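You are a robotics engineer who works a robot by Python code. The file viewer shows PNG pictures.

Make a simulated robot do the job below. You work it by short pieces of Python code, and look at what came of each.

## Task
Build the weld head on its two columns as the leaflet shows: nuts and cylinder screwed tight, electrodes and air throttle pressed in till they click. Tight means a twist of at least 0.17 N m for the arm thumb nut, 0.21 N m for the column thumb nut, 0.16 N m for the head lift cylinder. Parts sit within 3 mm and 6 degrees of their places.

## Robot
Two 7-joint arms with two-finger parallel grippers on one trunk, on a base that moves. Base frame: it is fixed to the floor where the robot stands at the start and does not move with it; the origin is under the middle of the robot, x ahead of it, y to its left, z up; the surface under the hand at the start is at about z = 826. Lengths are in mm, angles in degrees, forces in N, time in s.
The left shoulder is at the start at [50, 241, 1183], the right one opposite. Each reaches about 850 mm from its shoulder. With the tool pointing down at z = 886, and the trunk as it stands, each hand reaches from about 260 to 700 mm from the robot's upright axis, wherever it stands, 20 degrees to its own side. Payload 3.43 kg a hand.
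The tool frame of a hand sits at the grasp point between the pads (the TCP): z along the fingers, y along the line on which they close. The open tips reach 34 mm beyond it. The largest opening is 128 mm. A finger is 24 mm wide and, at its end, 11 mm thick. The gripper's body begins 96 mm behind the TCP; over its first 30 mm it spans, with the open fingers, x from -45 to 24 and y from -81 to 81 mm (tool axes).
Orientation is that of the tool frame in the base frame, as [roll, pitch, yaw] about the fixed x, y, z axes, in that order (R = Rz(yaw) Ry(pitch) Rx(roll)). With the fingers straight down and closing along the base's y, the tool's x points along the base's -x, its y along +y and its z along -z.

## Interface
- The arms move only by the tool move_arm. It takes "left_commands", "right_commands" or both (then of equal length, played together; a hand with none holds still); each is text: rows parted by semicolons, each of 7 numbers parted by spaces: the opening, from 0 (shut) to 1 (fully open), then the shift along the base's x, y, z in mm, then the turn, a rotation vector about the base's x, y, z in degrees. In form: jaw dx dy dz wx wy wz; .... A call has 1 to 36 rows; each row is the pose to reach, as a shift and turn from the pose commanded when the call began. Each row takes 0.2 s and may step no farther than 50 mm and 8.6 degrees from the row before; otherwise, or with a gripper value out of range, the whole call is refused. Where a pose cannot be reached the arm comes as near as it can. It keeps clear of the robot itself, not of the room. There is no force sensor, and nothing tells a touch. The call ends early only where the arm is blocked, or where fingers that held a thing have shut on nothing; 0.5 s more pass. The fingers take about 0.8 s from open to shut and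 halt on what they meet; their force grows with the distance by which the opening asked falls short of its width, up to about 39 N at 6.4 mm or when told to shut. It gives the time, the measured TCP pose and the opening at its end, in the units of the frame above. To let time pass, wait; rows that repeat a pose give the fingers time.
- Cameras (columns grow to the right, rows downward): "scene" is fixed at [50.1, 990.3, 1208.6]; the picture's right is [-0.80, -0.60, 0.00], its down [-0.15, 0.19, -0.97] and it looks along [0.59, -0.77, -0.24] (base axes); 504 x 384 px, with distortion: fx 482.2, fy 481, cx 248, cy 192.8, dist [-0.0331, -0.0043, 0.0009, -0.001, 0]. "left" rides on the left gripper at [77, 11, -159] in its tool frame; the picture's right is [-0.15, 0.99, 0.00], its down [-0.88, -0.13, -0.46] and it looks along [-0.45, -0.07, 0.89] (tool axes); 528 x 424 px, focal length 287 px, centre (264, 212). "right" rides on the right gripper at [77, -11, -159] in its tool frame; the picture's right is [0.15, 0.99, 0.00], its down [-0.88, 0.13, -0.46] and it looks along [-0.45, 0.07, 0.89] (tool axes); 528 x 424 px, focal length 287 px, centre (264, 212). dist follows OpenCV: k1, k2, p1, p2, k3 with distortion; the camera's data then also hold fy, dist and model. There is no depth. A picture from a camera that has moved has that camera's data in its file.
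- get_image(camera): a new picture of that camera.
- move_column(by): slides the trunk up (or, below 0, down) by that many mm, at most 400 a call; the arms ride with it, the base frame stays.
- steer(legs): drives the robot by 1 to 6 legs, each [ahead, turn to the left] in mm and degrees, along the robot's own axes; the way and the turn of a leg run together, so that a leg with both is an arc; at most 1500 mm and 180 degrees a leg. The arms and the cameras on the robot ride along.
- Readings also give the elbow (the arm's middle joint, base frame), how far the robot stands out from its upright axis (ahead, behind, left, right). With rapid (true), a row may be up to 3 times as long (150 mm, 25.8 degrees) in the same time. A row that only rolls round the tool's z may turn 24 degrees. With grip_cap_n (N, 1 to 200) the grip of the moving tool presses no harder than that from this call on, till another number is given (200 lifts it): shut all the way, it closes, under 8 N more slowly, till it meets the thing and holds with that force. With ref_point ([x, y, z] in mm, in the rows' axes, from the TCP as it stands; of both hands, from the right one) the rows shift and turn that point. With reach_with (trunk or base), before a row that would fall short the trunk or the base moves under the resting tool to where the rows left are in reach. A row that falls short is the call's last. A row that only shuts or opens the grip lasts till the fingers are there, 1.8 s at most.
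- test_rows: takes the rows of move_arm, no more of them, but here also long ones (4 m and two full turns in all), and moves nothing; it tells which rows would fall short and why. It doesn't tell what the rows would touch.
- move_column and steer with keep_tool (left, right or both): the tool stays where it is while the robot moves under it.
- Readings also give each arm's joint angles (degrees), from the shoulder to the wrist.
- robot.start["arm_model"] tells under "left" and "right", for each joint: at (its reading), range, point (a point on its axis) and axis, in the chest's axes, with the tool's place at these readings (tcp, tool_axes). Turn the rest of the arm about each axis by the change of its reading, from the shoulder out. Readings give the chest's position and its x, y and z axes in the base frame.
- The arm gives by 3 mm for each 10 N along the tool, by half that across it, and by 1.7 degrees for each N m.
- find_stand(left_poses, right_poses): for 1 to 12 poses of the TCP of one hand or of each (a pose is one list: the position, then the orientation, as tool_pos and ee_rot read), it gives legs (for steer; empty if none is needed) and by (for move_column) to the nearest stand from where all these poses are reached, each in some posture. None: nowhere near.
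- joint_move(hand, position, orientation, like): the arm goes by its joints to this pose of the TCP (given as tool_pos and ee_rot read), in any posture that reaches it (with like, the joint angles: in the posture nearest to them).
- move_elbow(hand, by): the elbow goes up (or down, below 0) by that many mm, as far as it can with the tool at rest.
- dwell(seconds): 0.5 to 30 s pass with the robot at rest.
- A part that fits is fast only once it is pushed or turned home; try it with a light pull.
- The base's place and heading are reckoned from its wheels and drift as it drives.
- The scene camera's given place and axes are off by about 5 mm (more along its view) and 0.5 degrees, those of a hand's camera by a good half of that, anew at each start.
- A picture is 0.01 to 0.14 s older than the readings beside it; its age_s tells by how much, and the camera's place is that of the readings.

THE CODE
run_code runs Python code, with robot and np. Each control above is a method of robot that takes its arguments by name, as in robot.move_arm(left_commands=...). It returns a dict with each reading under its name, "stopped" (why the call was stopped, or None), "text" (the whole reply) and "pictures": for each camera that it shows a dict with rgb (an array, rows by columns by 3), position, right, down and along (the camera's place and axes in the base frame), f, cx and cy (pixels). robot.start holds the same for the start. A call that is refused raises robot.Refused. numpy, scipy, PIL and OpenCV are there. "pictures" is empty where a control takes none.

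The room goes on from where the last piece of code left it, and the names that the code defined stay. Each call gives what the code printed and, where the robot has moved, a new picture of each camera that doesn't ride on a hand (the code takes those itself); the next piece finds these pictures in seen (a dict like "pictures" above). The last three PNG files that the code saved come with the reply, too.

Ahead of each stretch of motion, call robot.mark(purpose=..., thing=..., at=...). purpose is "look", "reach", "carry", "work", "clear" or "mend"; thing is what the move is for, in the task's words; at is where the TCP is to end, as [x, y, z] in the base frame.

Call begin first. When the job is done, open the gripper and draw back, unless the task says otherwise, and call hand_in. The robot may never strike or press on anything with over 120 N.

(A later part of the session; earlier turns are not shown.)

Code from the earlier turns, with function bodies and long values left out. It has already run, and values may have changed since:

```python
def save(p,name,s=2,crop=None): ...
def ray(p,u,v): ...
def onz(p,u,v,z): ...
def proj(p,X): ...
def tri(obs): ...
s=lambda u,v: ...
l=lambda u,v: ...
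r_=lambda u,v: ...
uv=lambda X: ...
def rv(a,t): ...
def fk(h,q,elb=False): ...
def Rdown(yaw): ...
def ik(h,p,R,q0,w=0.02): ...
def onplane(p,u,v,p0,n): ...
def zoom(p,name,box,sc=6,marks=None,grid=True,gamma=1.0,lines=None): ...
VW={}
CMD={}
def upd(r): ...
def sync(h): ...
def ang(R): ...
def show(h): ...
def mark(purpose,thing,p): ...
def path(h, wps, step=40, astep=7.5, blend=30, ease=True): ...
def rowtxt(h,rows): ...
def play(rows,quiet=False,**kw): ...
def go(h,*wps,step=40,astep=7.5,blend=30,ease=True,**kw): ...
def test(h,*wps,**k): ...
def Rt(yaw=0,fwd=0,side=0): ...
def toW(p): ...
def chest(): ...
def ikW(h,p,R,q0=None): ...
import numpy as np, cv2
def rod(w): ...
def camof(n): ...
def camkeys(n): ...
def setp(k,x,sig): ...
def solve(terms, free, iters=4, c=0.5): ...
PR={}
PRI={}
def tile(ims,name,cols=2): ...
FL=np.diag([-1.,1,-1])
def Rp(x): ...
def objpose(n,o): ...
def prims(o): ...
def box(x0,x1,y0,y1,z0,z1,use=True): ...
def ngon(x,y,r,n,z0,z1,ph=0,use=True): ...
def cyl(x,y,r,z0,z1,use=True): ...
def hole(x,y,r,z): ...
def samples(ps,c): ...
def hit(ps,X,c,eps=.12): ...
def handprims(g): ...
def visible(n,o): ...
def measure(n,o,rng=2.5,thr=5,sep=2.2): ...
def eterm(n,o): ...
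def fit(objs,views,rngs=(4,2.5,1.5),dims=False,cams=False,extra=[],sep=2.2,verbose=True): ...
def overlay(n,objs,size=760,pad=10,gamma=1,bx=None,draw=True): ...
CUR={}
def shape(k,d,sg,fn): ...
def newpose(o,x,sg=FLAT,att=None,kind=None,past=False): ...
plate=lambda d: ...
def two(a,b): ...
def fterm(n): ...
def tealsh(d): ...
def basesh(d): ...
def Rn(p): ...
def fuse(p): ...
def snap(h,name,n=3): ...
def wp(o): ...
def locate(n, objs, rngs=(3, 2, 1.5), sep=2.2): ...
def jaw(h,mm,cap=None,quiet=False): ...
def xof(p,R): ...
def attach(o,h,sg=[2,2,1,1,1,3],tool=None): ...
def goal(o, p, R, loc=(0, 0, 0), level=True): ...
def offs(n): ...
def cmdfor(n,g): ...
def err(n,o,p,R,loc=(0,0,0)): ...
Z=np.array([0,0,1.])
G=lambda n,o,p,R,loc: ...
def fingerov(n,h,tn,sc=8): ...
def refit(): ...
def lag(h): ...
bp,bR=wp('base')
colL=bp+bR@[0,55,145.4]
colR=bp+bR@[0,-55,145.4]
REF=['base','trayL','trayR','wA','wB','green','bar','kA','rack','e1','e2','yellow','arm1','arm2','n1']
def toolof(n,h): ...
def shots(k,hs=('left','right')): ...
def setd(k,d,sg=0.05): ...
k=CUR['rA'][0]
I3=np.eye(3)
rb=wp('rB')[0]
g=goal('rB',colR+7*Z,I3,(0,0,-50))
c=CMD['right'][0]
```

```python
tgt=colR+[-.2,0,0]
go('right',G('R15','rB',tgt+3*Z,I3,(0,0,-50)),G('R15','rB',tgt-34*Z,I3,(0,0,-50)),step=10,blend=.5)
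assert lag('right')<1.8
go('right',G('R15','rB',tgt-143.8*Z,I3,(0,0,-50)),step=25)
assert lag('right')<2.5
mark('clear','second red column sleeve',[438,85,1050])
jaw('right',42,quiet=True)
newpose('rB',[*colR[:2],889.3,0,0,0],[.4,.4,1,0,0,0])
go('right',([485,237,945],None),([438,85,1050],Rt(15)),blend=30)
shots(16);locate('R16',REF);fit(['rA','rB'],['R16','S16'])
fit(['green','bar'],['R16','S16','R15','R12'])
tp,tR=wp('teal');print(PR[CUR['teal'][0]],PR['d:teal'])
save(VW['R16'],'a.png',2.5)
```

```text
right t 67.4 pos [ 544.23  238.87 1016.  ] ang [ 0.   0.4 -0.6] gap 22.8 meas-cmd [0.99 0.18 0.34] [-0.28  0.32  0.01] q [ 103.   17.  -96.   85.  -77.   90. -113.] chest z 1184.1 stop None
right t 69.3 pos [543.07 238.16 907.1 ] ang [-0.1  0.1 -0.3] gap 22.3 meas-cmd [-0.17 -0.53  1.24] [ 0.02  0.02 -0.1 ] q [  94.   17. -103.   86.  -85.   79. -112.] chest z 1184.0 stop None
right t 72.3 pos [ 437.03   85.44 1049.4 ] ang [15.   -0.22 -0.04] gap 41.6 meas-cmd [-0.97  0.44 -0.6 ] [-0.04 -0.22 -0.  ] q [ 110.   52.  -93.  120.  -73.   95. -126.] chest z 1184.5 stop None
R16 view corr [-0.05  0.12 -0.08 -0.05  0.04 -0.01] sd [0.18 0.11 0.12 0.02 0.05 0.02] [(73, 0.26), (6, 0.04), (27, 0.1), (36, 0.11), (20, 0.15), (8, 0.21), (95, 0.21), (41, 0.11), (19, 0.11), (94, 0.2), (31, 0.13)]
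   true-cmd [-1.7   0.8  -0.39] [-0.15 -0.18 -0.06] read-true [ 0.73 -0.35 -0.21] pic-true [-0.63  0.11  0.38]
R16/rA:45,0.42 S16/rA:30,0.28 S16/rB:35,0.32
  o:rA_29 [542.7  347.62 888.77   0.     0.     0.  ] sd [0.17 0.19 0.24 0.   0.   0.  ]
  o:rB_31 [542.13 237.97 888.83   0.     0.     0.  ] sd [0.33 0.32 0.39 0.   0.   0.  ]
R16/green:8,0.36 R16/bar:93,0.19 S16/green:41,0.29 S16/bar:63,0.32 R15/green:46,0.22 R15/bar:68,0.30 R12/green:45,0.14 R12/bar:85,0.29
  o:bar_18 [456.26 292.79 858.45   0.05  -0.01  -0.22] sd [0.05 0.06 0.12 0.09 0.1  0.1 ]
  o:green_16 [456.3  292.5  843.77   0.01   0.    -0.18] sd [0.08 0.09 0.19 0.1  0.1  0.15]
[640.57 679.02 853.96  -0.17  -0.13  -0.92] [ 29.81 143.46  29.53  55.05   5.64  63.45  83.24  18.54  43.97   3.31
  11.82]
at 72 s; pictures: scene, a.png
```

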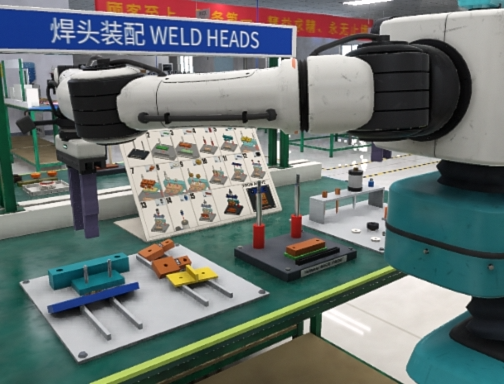

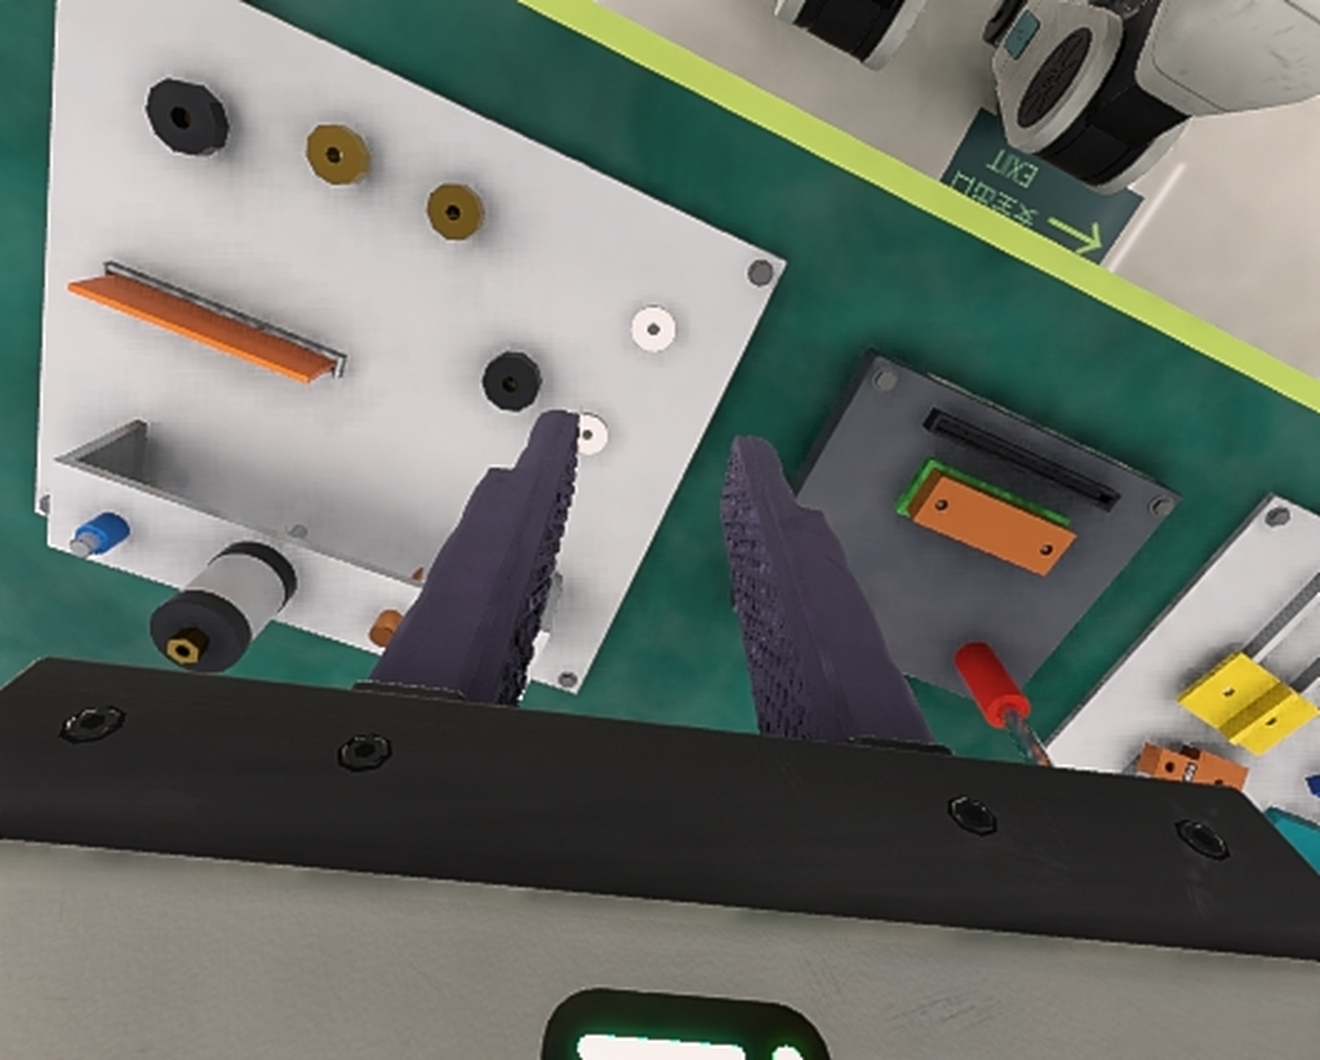

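```python
g=(np.array([*tp[:2],874.]),Rt(-90.92))
mark('reach','head carriage',g[0])
go('left',(*cmdfor('L11',g),46),step=25)
shots(17,['left']);locate('L17',['trayL','teal','blue','arm1','arm2'])
jaw('left',0,200)
attach('teal','left',[1,.4,.4,1,1,1],tool=toolof('L17','left'))
ctop=bp+145.4*Z
g=goal('teal',ctop+7*Z,bR,(0,0,-30));c=CMD['left'][0]
mark('carry','head carriage',[*ctop[:2],939])
go('left',([c[0],c[1],950],None),([565,470,1070],None),([*g[0][:2],1070],g[1]),g,blend=45,step=35)
shots(18,['left']);REF+=['rA','rB'];locate('L18',REF);fit('teal',['L18','S18']);e=err('L18','teal',ctop,bR,(0,0,-30))
tile([overlay('L18',['teal','base'],bx=(140,50,380,290),gamma=.7),overlay('S18',['teal','base'],bx=(240,135,330,205))],'a.png')
```

```text
left t 73.8 pos [640.79 679.07 873.2 ] ang [-90.9   0.   -0. ] gap 47.7 meas-cmd [ 0.03  0.16 -0.84] [-0.06  0.06 -0.07] q [ 77.  44. -81.  58.  82. -86. -77.] chest z 1184.5 stop None
L17 view corr [ 0.27 -0.19  0.04  0.01 -0.02  0.  ] sd [0.06 0.07 0.13 0.05 0.05 0.03] [(9, 0.18), (107, 0.3), (98, 0.31)]
   true-cmd [ 0.97 -0.1  -0.69] [-0.06  0.04 -0.08] read-true [-0.94  0.25 -0.15] pic-true [0.4  0.12 0.08]
left t 74.5 pos [640.59 679.02 873.1 ] ang [-90.9   0.1   0. ] gap 29.3 meas-cmd [-0.17  0.11 -0.94] [-0.06  0.16 -0.07] q [ 77.  44. -81.  58.  82. -86. -77.] chest z 1184.5 stop None
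teal in hand [ -0.19  -1.17 -19.39  -0.17  -0.11  89.99]
left t 78.5 pos [ 542.76  291.69 1039.9 ] ang [-90.4  -0.2   0.1] gap 29.3 meas-cmd [-0.5  -0.83  0.13] [-0.08 -0.32 -0.28] q [ 98.  10. -84.  79.  96. -98. -20.] chest z 1184.5 stop None
L18 view corr [-0.37  0.51 -0.24  0.05  0.03  0.  ] sd [0.24 0.23 0.33 0.06 0.06 0.06] [(47, 0.32), (3, 0.9), (26, 0.49)]
   true-cmd [-0.07 -0.28  0.27] [-0.04 -0.23 -0.27] read-true [-0.43 -0.55 -0.14] pic-true [ 1.16 -0.47  0.62]
L18/teal:95,0.62 S18/teal:131,0.48
  o:teal_32 [ -0.06  -0.04 -19.59   0.18   0.14  89.97] sd [0.09 0.07 0.18 0.18 0.24 0.09]
   teal minus target [ 1.13 -0.25  7.06] [ 0.32  0.01 -0.29]
at 79 s; pictures: scene, a.png
```

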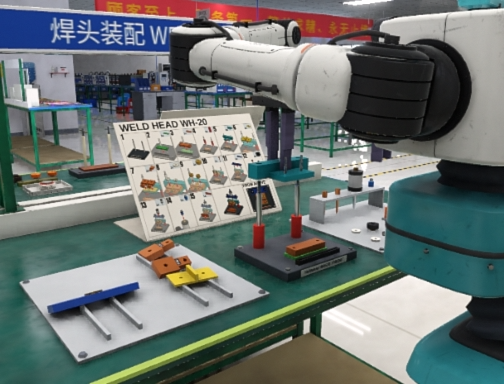

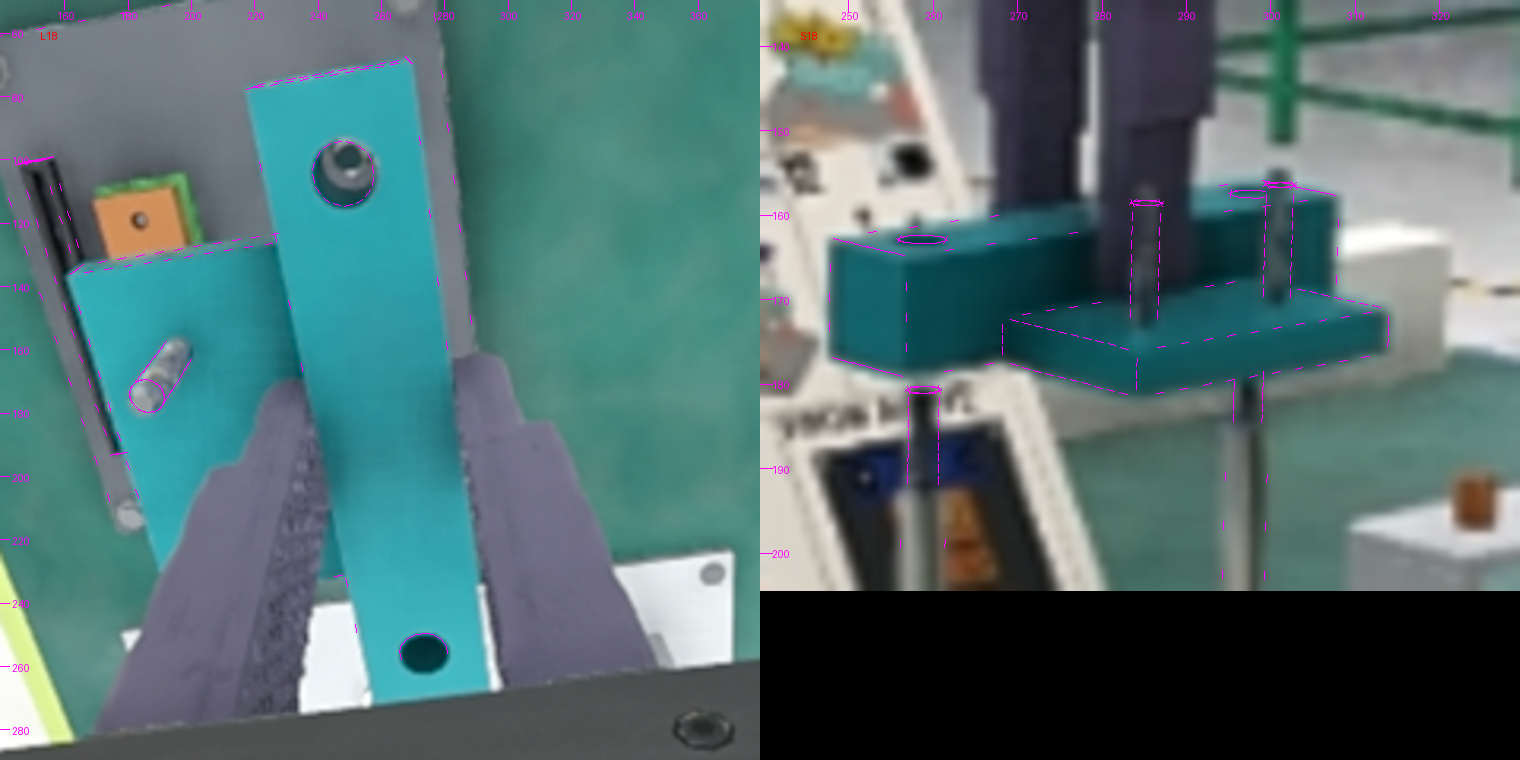

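```python
setp('d:teal',[30,144,30,55,5.8,64,84,18,44,2.7,14],[.05,.05,.05,.05,.3,.05,.05,.05,.05,.3,2])
fit('teal',['L11','L17','L18','S18'],(2,1.5),dims=True);err('L18','teal',ctop,bR,(0,0,-30))
T=lambda n,dz:G(n,'teal',ctop+dz*Z,bR,(0,0,-30))
go('left',T('L18',3),T('L18',-19),step=8,blend=.5)
shots(19,['left']);locate('L19',REF);fit('teal',['L19','S19']);e=err('L19','teal',ctop,bR,(0,0,-30))
tile([overlay('L19',['teal','base'],bx=(225,80,275,130),gamma=.7),overlay('L19',['teal','base'],bx=(250,230,300,280),gamma=.7)],'a.png')
```

```text
L11/teal:140,0.27 L17/teal:112,0.27 L18/teal:96,0.25 S18/teal:146,0.39
  d:teal [ 30.   143.98  30.    55.01   5.91  64.    83.98  18.02  44.02   3.17
  14.3 ] sd [0.05 0.05 0.05 0.04 0.05 0.05 0.05 0.05 0.04 0.04 0.25]
  o:teal_10 [640.46 678.71 853.04  -0.3   -0.54  -0.95] sd [0.05 0.05 0.27 0.19 0.21 0.05]
  o:teal_32 [  0.09   0.07 -19.54  -0.02  -0.09  89.91] sd [0.08 0.06 0.17 0.16 0.19 0.08]
   teal minus target [ 1.36 -0.5   7.11] [ 0.12 -0.21 -0.35]
left t 80.1 pos [ 543.62  292.74 1013.9 ] ang [-89.9   0.5   0.2] gap 29.3 meas-cmd [ 1.55 -0.38  0.24] [ 0.14  0.17 -0.13] q [ 96.  11. -87.  80.  96. -96. -20.] chest z 1184.5 stop None
L19 view corr [-0.49  0.58 -0.14  0.05  0.03 -0.01] sd [0.22 0.22 0.31 0.06 0.06 0.06] [(65, 0.32), (25, 0.45)]
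   true-cmd [ 0.93 -0.58 -0.6 ] [ 0.08  0.18 -0.16] read-true [0.62 0.2  0.84] pic-true [ 0.37 -1.35 -0.55]
L19/teal:98,0.19 S19/teal:147,0.42
  o:teal_32 [  0.03   0.12 -19.23  -0.19  -0.07  89.94] sd [0.07 0.06 0.15 0.14 0.18 0.08]
   teal minus target [  0.67  -0.23 -19.55] [-0.05  0.43  0.13]
at 80 s; pictures: scene, a.png
```

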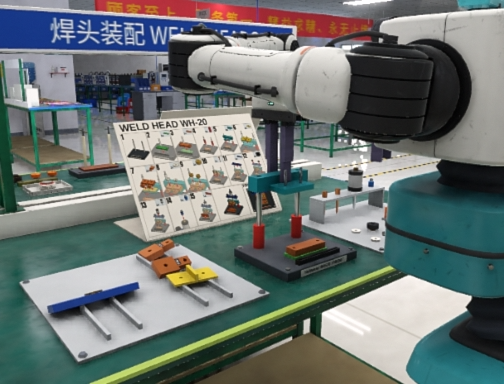

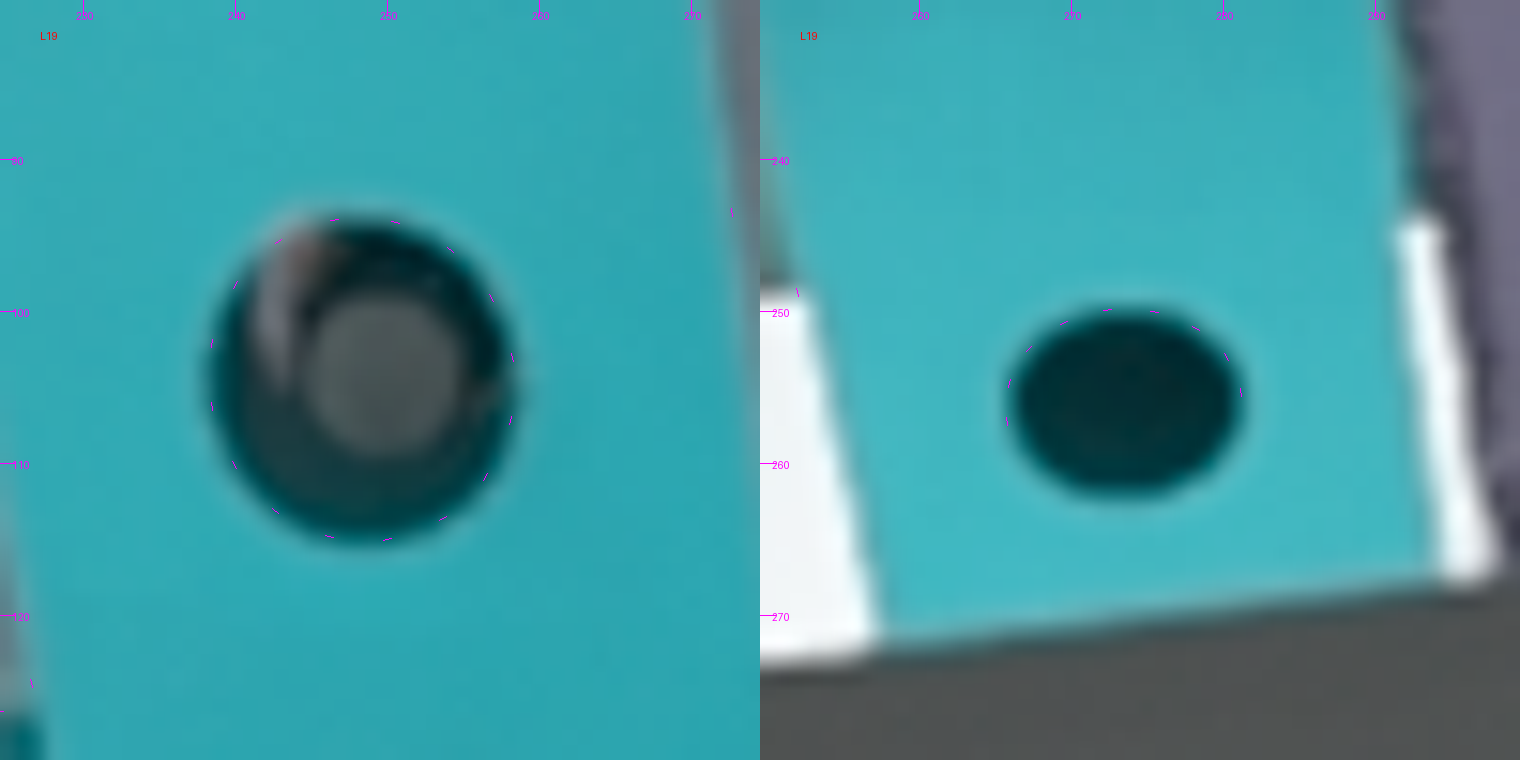

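```python
print(onz(camof('L19'),249.7,104.2,985)-colL)
t=T('L19',-34);c=CMD['left'][0];print(t[0]-c)
t0_=np.r_[(t[0][:2]*.6+c[:2]*.4),t[0][2]]
go('left',([*t0_[:2],c[2]-2],t[1]),(t0_,None),step=6,blend=.5)
assert lag('left')<1.8
go('left',(t0_+[0,0,888.8-(ctop[2]-34)],None),step=18)
shots(20);locate('L20',REF);fit('teal',['L20','S20']);e=err('L20','teal',ctop,bR,(0,0,-30));print(objpose('L20','teal')[0])
tile([overlay('L20',['teal','base'],bx=(140,50,380,290),gamma=.7),overlay('S20',['teal','base'],bx=(240,185,330,255))],'a.png')
```

```text
[ 0.96 -0.99  1.61]
[ -1.04   0.19 -14.44]
left t 81.4 pos [542.03 291.7  998.7 ] ang [-90.   -0.3  -0. ] gap 29.3 meas-cmd [ 0.58 -1.53 -0.52] [-0.12 -0.2  -0.09] q [ 95.  11. -87.  81.  94. -94. -19.] chest z 1184.5 stop None
left t 82.9 pos [543.09 292.8  938.1 ] ang [-90.1  -0.3  -0.1] gap 29.3 meas-cmd [ 1.64 -0.43 -0.53] [-0.22 -0.2  -0.19] q [ 89.  11. -91.  82.  89. -89. -19.] chest z 1184.5 stop None
L20 view corr [-0.52  0.27 -0.17  0.07  0.05 -0.03] sd [0.09 0.07 0.23 0.04 0.04 0.05] [(96, 0.66), (3, 0.15), (63, 0.33)]
   true-cmd [ 0.63 -0.83 -0.63] [-0.08 -0.07 -0.24] read-true [1.01 0.4  0.1 ] pic-true [ 0.02 -0.95  0.24]
L20/teal:93,0.34 S20/teal:153,0.40
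  o:teal_32 [  0.     0.17 -19.01   0.11  -0.32  89.94] sd [0.1  0.07 0.17 0.15 0.22 0.11]
   teal minus target [  0.52  -0.28 -94.4 ] [ 0.14 -0.5  -0.08]
[542.3  292.41 918.98]
at 83 s; pictures: scene, a.png
```

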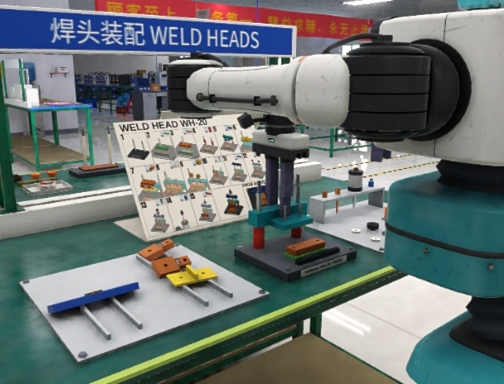

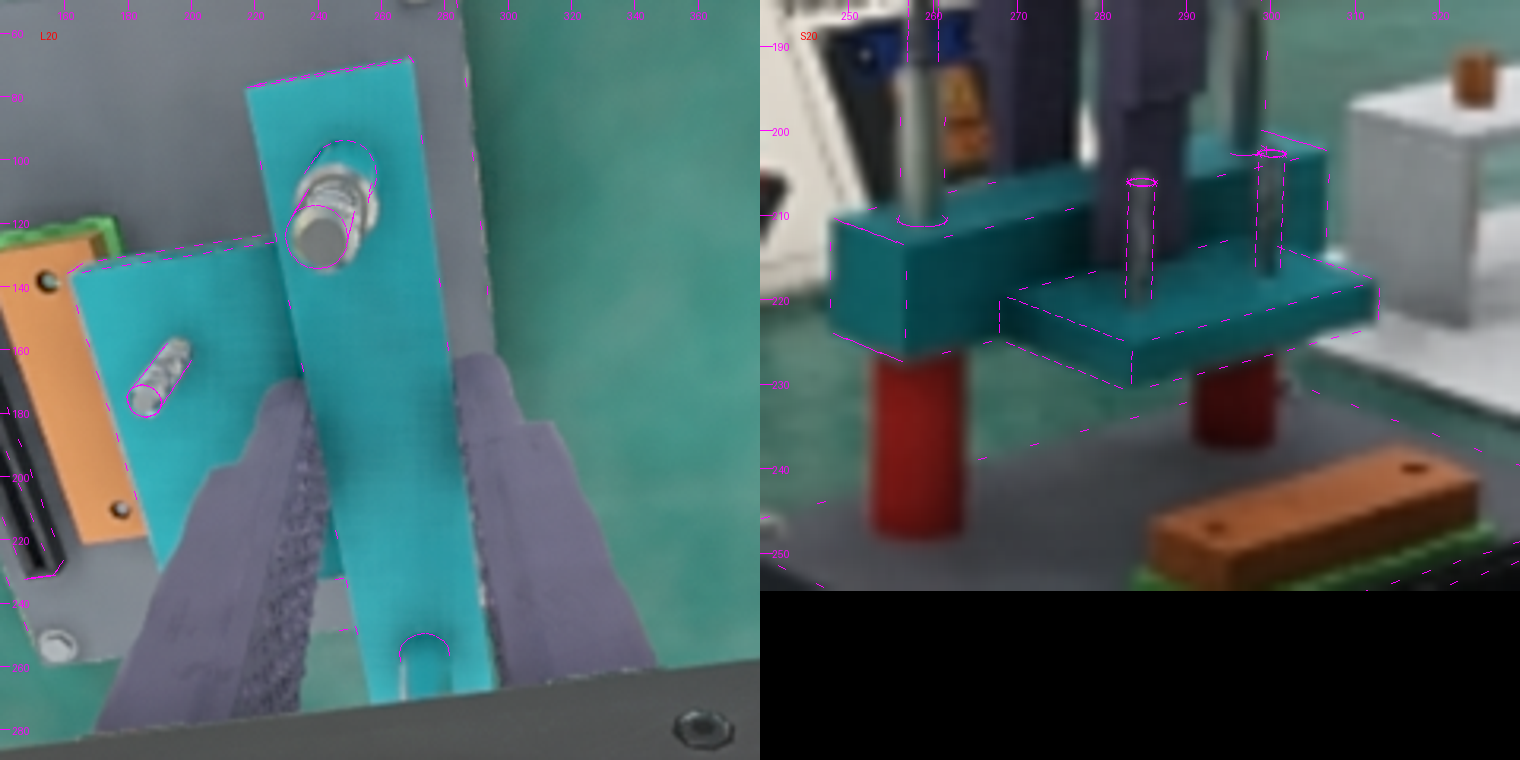

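```python
c=CMD['left'][0];a,B=objpose('L20','teal')
mark('clear','head carriage',[c[0],c[1],1040])
jaw('left',44,quiet=True)
newpose('teal',[a[0],a[1],918.8,0,0,-.15],[.5,.5,.5,.2,.5,.4])
yp,yR=wp('yellow');yy=PR[CUR['yellow'][0]][5];print(yp,yy,PR['d:yellow'])
mark('reach','yellow arm insulator',[*yp[:2],867.8])
go('left',([c[0],c[1],1060],None),([520,430,1045],Rt(-60),70),([*yp[:2],950],Rt(yy),100),([*yp[:2],867.8],None),blend=35)
shots(21);locate('L21',['trayL','yellow','blue','arm1','arm2']);locate('R21',REF);fit('teal',['R21','S21'])
tile([overlay('L21',['yellow'],pad=30),overlay('R21',['teal'])],'a.png')
```

```text
[505.24 537.43 837.98] -10.52189310494471 [48.   83.73  4.29 22.02  2.8   6.24 11.7  -0.07]
left t 87.7 pos [504.23 536.12 867.4 ] ang [-10.7   -0.23   0.16] gap 99.5 meas-cmd [-1.02 -1.3  -0.4 ] [ 0.16 -0.23 -0.18] q [ 84.  53. -97. 106.  83. -80.  44.] chest z 1183.2 stop None
L21 view corr [ 0.41  0.5   0.19 -0.01 -0.01  0.04] sd [0.08 0.06 0.12 0.05 0.06 0.04] [(5, 0.28), (100, 0.36), (58, 0.28), (46, 0.47)]
   true-cmd [-0.09 -0.26 -0.  ] [ 0.17 -0.21 -0.11] read-true [-0.92 -1.04 -0.4 ] pic-true [0.1  0.03 0.02]
R21 view corr [-0.08  0.47 -0.88 -0.01  0.07 -0.05] sd [0.19 0.13 0.12 0.02 0.05 0.02] [(69, 0.41), (6, 0.09), (27, 0.1), (36, 0.14), (19, 0.17), (8, 0.33), (91, 0.17), (40, 0.16), (20, 0.08), (30, 0.18), (31, 0.09)]
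   true-cmd [-1.33  0.79 -0.57] [-0.08 -0.24 -0.04] read-true [ 1.15 -0.24  0.47] pic-true [-0.99 -0.69  1.28]
R21/teal:118,0.22 S21/teal:151,0.30
  o:teal_33 [542.12 292.87 918.43  -0.09  -0.46  -0.15] sd [0.09 0.15 0.16 0.13 0.21 0.14]
at 88 s; pictures: scene, a.png
```

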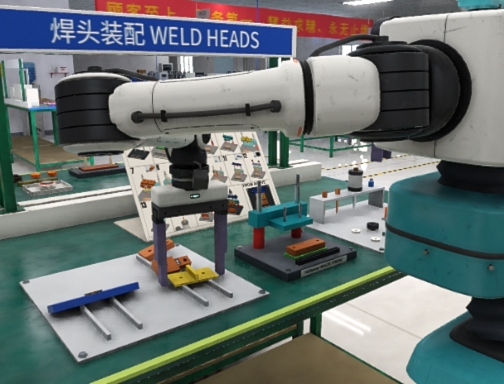

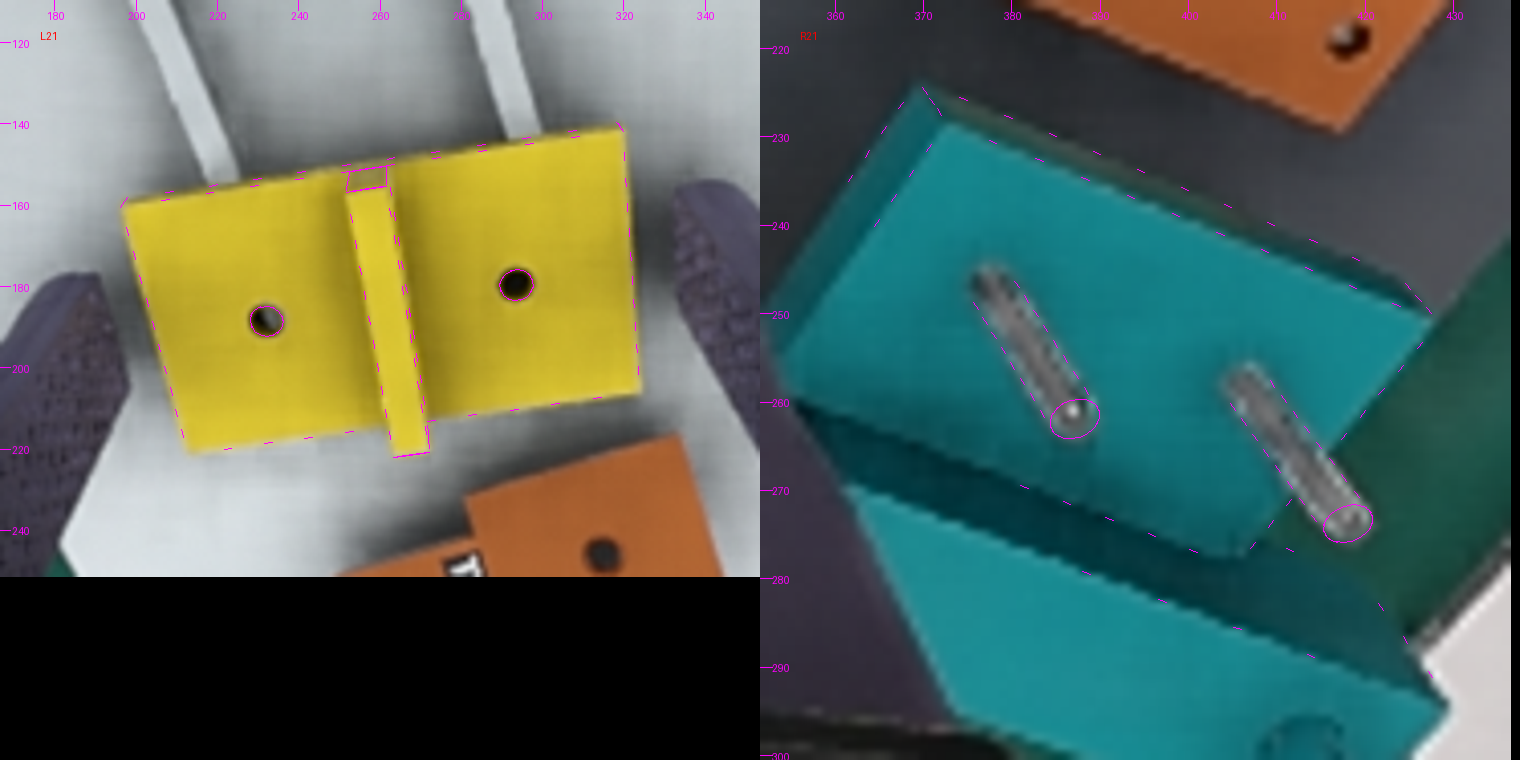

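```python
setp('d:yellow',[48,84,4,22,3,6,12,0],[.05,.05,.2,.05,.3,.05,.2,.05])
jaw('left',0,20)
attach('yellow','left',[1,.4,.4,1,1,1],tool=toolof('L21','left'))
tp,tR=wp('teal');stud=tp+tR@[-44,0,15]
g=goal('yellow',stud+4*Z,tR,(0,0,-4));c=CMD['left'][0]
mark('carry','yellow arm insulator',[*stud[:2],937])
go('left',([c[0]-4,c[1],930],None),([492,420,995],g[1]),([*g[0][:2],995],g[1]),g,blend=35)
shots(22);REF+=['teal'];locate('L22',[o for o in REF if o!='yellow']);fit('yellow',['L22','S22']);e=err('L22','yellow',stud,tR,(0,0,-4))
tile([overlay('L22',['yellow','teal'],gamma=.7),overlay('S22',['yellow','teal'])],'a.png')
```

```text
left t 89.1 pos [504.23 536.12 867.3 ] ang [-10.7   -0.23   0.16] gap 83.2 meas-cmd [-1.02 -1.3  -0.5 ] [ 0.16 -0.23 -0.18] q [ 84.  53. -97. 106.  83. -80.  44.] chest z 1183.2 stop None
yellow in hand [ -0.05   0.16 -29.82  -0.06   0.09   0.11]
left t 91.8 pos [498.75 293.32 969.9 ] ang [-0.3 -0.5 -0.1] gap 83.2 meas-cmd [ 1.01  0.45 -1.  ] [-0.07  0.05 -0.04] q [ 93.  14. -90.  93.  92. -91.  79.] chest z 1185.3 stop None
L22 view corr [-0.56 -0.54  0.08 -0.02 -0.09 -0.05] sd [0.1  0.08 0.07 0.02 0.04 0.01] [(68, 0.29), (7, 0.4), (8, 0.11), (36, 0.12), (36, 0.21), (36, 0.39), (68, 0.42), (58, 0.21), (4, 0.19), (3, 0.92), (101, 0.31), (13, 0.09), (42, 0.37)]
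   true-cmd [ 0.34 -0.57 -0.86] [-0.03 -0.09 -0.13] read-true [ 0.67  1.02 -0.13] pic-true [ 0.44  0.07 -0.02]
L22/yellow:85,0.25 S22/yellow:52,0.30
  o:yellow_34 [ -0.2    0.16 -29.21   0.    -0.18   0.18] sd [0.09 0.07 0.17 0.38 0.26 0.21]
   yellow minus target [ 0.26 -0.58  3.75] [ 0.04 -0.36 -0.06]
at 92 s; pictures: scene, a.png
```

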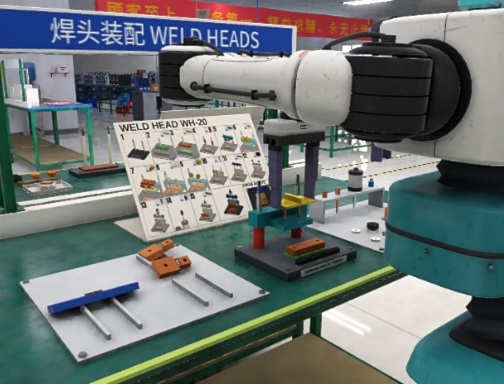

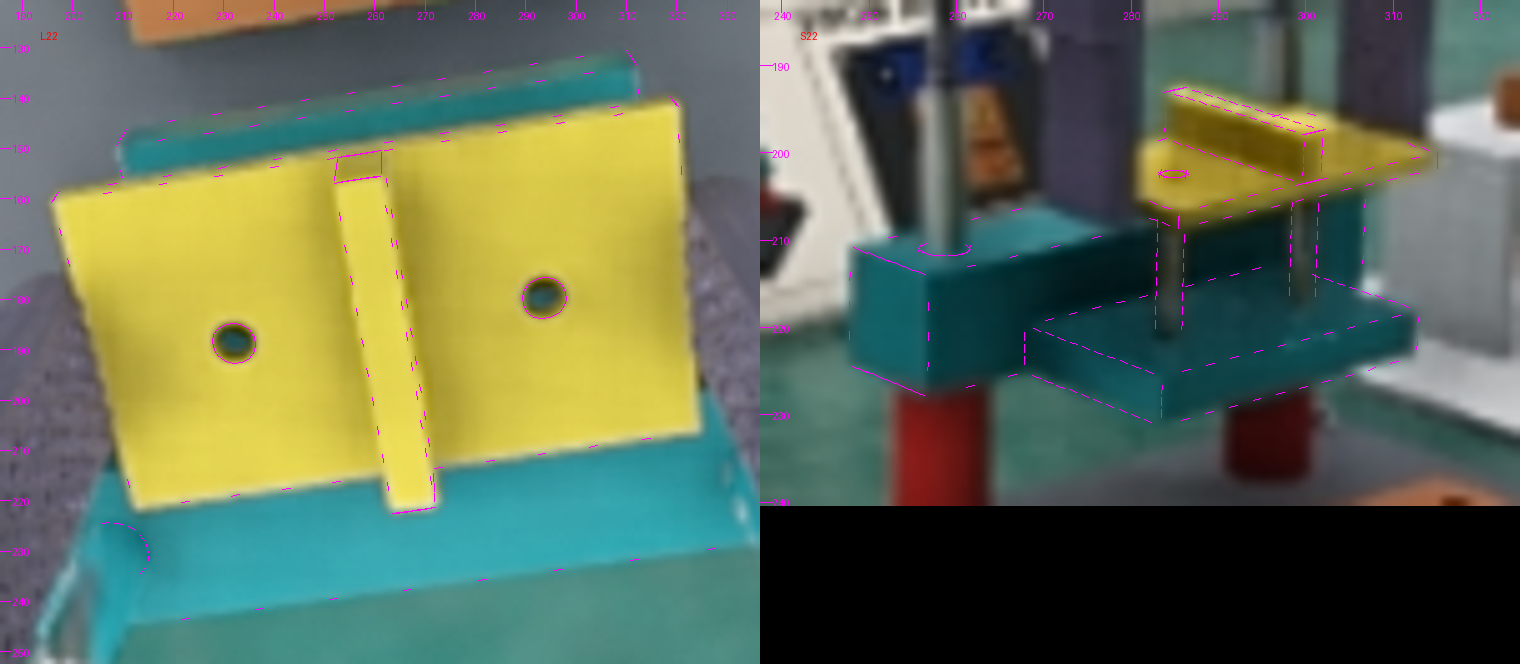

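```python
def aim(n,o,p,R,loc,gain=.7,rot=False):
    # commanded pose for the target, taking only part of the sideways correction (the arm overshoots small ones)
    h=VW[n]['cam'];a,B=objpose(n,o);e=a+B@np.array(loc,float)-p;c=VW[n]['cmd'][h]
    if rot:
        t=G(n,o,p,R,loc);return t[0]+(1-gain)*e*[1,1,0],t[1]
    return c[0]-e*[gain,gain,1],c[1]
go('left',aim('L22','yellow',stud+2*Z,tR,(0,0,-4)),aim('L22','yellow',stud-5.5*Z,tR,(0,0,-4)),step=5,blend=.5)
shots(23);locate('L23',[o for o in REF if o!='yellow']);e=err('L23','yellow',stud,tR,(0,0,-4))
tile([overlay('L23',['yellow'],gamma=.7),overlay('S23',['yellow','teal'])],'a.png')
```

```text
left t 92.9 pos [497.05 292.67 960.5 ] ang [-0.3 -0.5 -0. ] gap 83.2 meas-cmd [-0.5  -0.6  -1.15] [ 0.03  0.05 -0.04] q [ 93.  14. -91.  93.  92. -89.  79.] chest z 1184.9 stop None
L23 view corr [-0.27  0.17 -0.07  0.07 -0.03 -0.01] sd [0.08 0.07 0.07 0.02 0.04 0.01] [(69, 0.28), (7, 0.25), (7, 0.18), (36, 0.19), (36, 0.32), (36, 0.4), (68, 0.47), (52, 0.29), (3, 0.26), (98, 0.34), (4, 0.04), (83, 0.48)]
   true-cmd [ 0.68 -0.29 -1.01] [ 0.11 -0.   -0.09] read-true [-1.18 -0.31 -0.14] pic-true [ 1.71 -0.03  0.28]
   yellow minus target [ 0.36  0.19 -5.64] [ 0.17 -0.27 -0.02]
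at 93 s; pictures: scene, a.png
```

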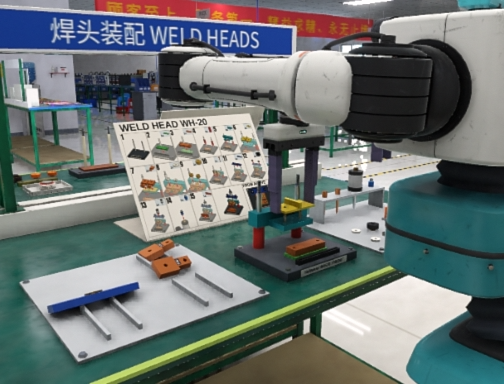

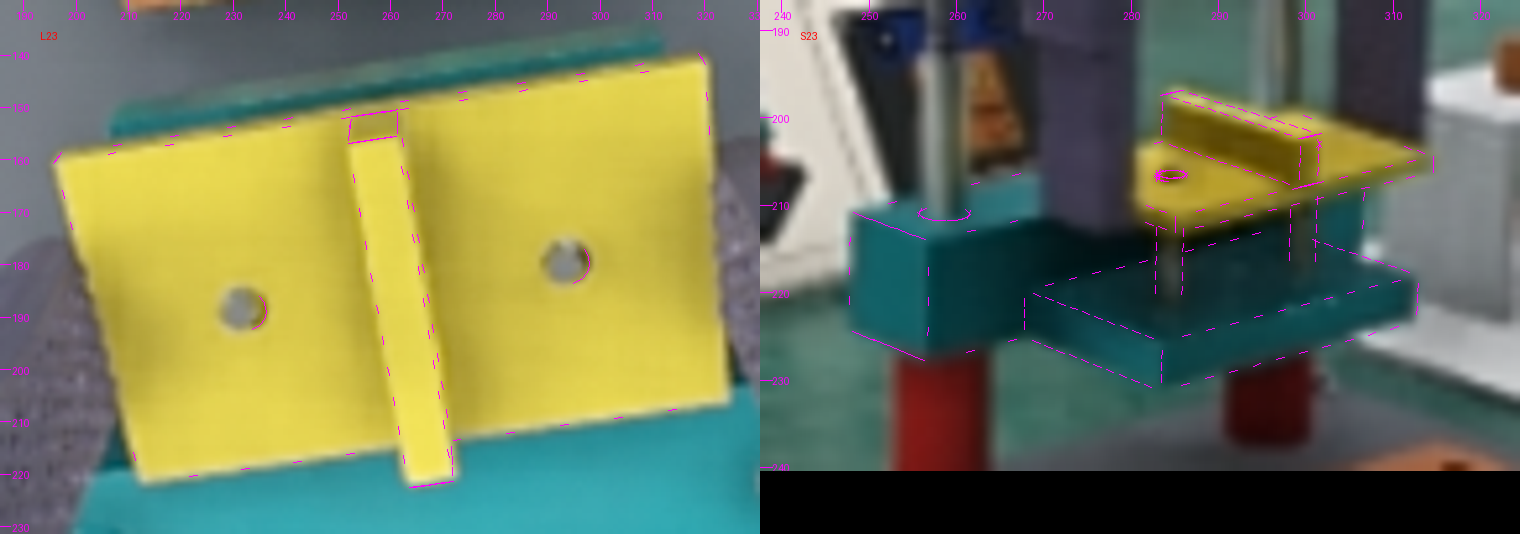

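```python
c=CMD['left'][0]
go('left',(c+[0,-.2,-25.6],None),step=12)
assert lag('left')<1.5
c=CMD['left'][0]
mark('clear','yellow arm insulator',c+[0,0,60])
jaw('left',96,quiet=True)
newpose('yellow',xof(tp+tR@[-44,0,-14],tR),[.4,.4,.5,.2,.4,.5])
setp('d:arm',[20,22.5,36,14,52,20,42,3,3.2,0],[.05,.6,.05,.05,.05,.05,.05,.3,.3,0])
fit(['arm1','arm2'],['L1','L2','R1','R2','R12','R13','R15','L21','L11','S22'],(2,1.5),dims=True)
def nosegrip(o,depth,dy=0,up=0):
    p,R=wp(o);return p+R@[-38.5,dy,35.3-depth+up],R@FL
g=nosegrip('arm1',9,0,40);print(g[0],ang(g[1]),ikW('left',*g,[80,50,-90,100,90,-90,130]),ikW('left',*nosegrip('arm2',11),[80,50,-90,100,90,-90,130]))
w=[([c[0]-5,c[1],995],None),([490,430,1010],Rt(30),60),(nosegrip('arm1',9,0,90)[0],g[1],30),g]
test('left',*w,blend=35)
```

```text
left t 94.0 pos [498.17 291.93 936.4 ] ang [-0.3 -0.5 -0. ] gap 83.2 meas-cmd [ 0.62 -1.14  0.35] [ 0.03  0.05 -0.04] q [ 90.  14. -93.  93.  90. -87.  79.] chest z 1184.9 stop None
L1/arm1:125,0.30 L1/arm2:98,0.24 L2/arm1:138,0.27 L2/arm2:111,0.23 R1/arm1:49,0.16 R1/arm2:159,0.18 R2/arm1:101,0.23 R12/arm1:114,0.29 R12/arm2:161,0.31 R13/arm1:149,0.42 R13/arm2:29,0.22 R15/arm1:105,0.31 R15/arm2:158,0.19 L21/arm1:46,0.41 L11/arm1:11,0.07 L11/arm2:21,1.40 S22/arm1:141,0.16 S22/arm2:112,0.35
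  d:arm [20.   22.61 35.99 13.94 51.9  19.99 42.05  3.17  3.24  0.  ] sd [0.04 0.08 0.05 0.05 0.04 0.04 0.05 0.06 0.06 0.  ]
  o:arm1_12 [564.17 559.33 844.56 -27.57  -0.09  90.01] sd [0.06 0.05 0.08 0.35 0.13 0.11]
  o:arm2_13 [658.36 545.33 842.4   -0.22  13.67  89.53] sd [0.09 0.07 0.11 0.32 0.17 0.16]
[533.49 520.73 903.27] [ 90.01 -27.57   0.1 ] (array([ 74.,  59., -87., 125.,  51., -76., 160.]), 0.0) (array([ 78.,  33., -84.,  59.,  94., -79., 114.]), 0.0)
every row is in reach
at 95 s; pictures: scene
```

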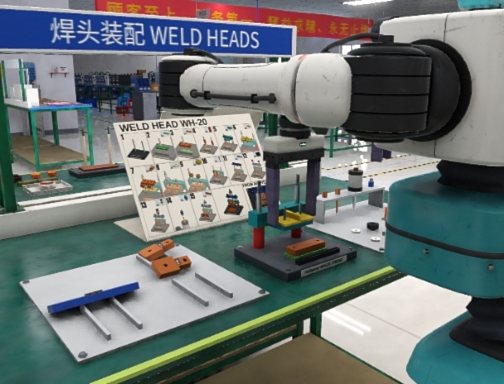

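```python
mark('reach','first electrode arm',nosegrip('arm1',9)[0])
go('left',*w,blend=35)
shots(24);locate('L24',['trayL','arm1','arm2','blue']);locate('R24',[o for o in REF if o!='yellow']);fit('yellow',['R24','S24'])
save(VW['L24'],'a.png',2.5);tile([overlay('L24',['arm1']),overlay('R24',['yellow','teal'])],'b.png')
```

```text
left t 98.8 pos [534.06 521.01 904.5 ] ang [ 89.66 -27.7   -0.06] gap 31.1 meas-cmd [0.57 0.28 1.23] [ 0.01 -0.13 -0.31] q [ 82.  60. -96. 125.  53. -72. 163.] chest z 1185.5 stop None
L24 view corr [-0.67  0.17  0.11 -0.    0.01  0.06] sd [0.13 0.1  0.19 0.06 0.05 0.04] [(14, 0.49), (130, 0.3), (139, 0.35)]
   true-cmd [0.26 0.1  0.2 ] [-0.03 -0.08 -0.18] read-true [0.31 0.17 1.03] pic-true [ 1.04 -0.52 -1.26]
R24 view corr [-0.12  0.4  -0.87 -0.    0.07 -0.04] sd [0.17 0.15 0.12 0.03 0.05 0.02] [(67, 0.37), (6, 0.07), (27, 0.09), (36, 0.12), (20, 0.18), (8, 0.27), (91, 0.17), (41, 0.15), (18, 0.08), (31, 0.11), (88, 0.48)]
   true-cmd [-1.22  0.75 -0.56] [-0.07 -0.24 -0.03] read-true [ 1.14 -0.18  0.46] pic-true [-0.9  -0.62  1.27]
R24/yellow:75,0.18 S24/yellow:36,0.37
  o:yellow_35 [498.12 293.01 904.33   0.    -0.37  -0.44] sd [0.14 0.17 0.19 0.17 0.29 0.27]
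at 99 s; pictures: scene, a.png, b.png
```

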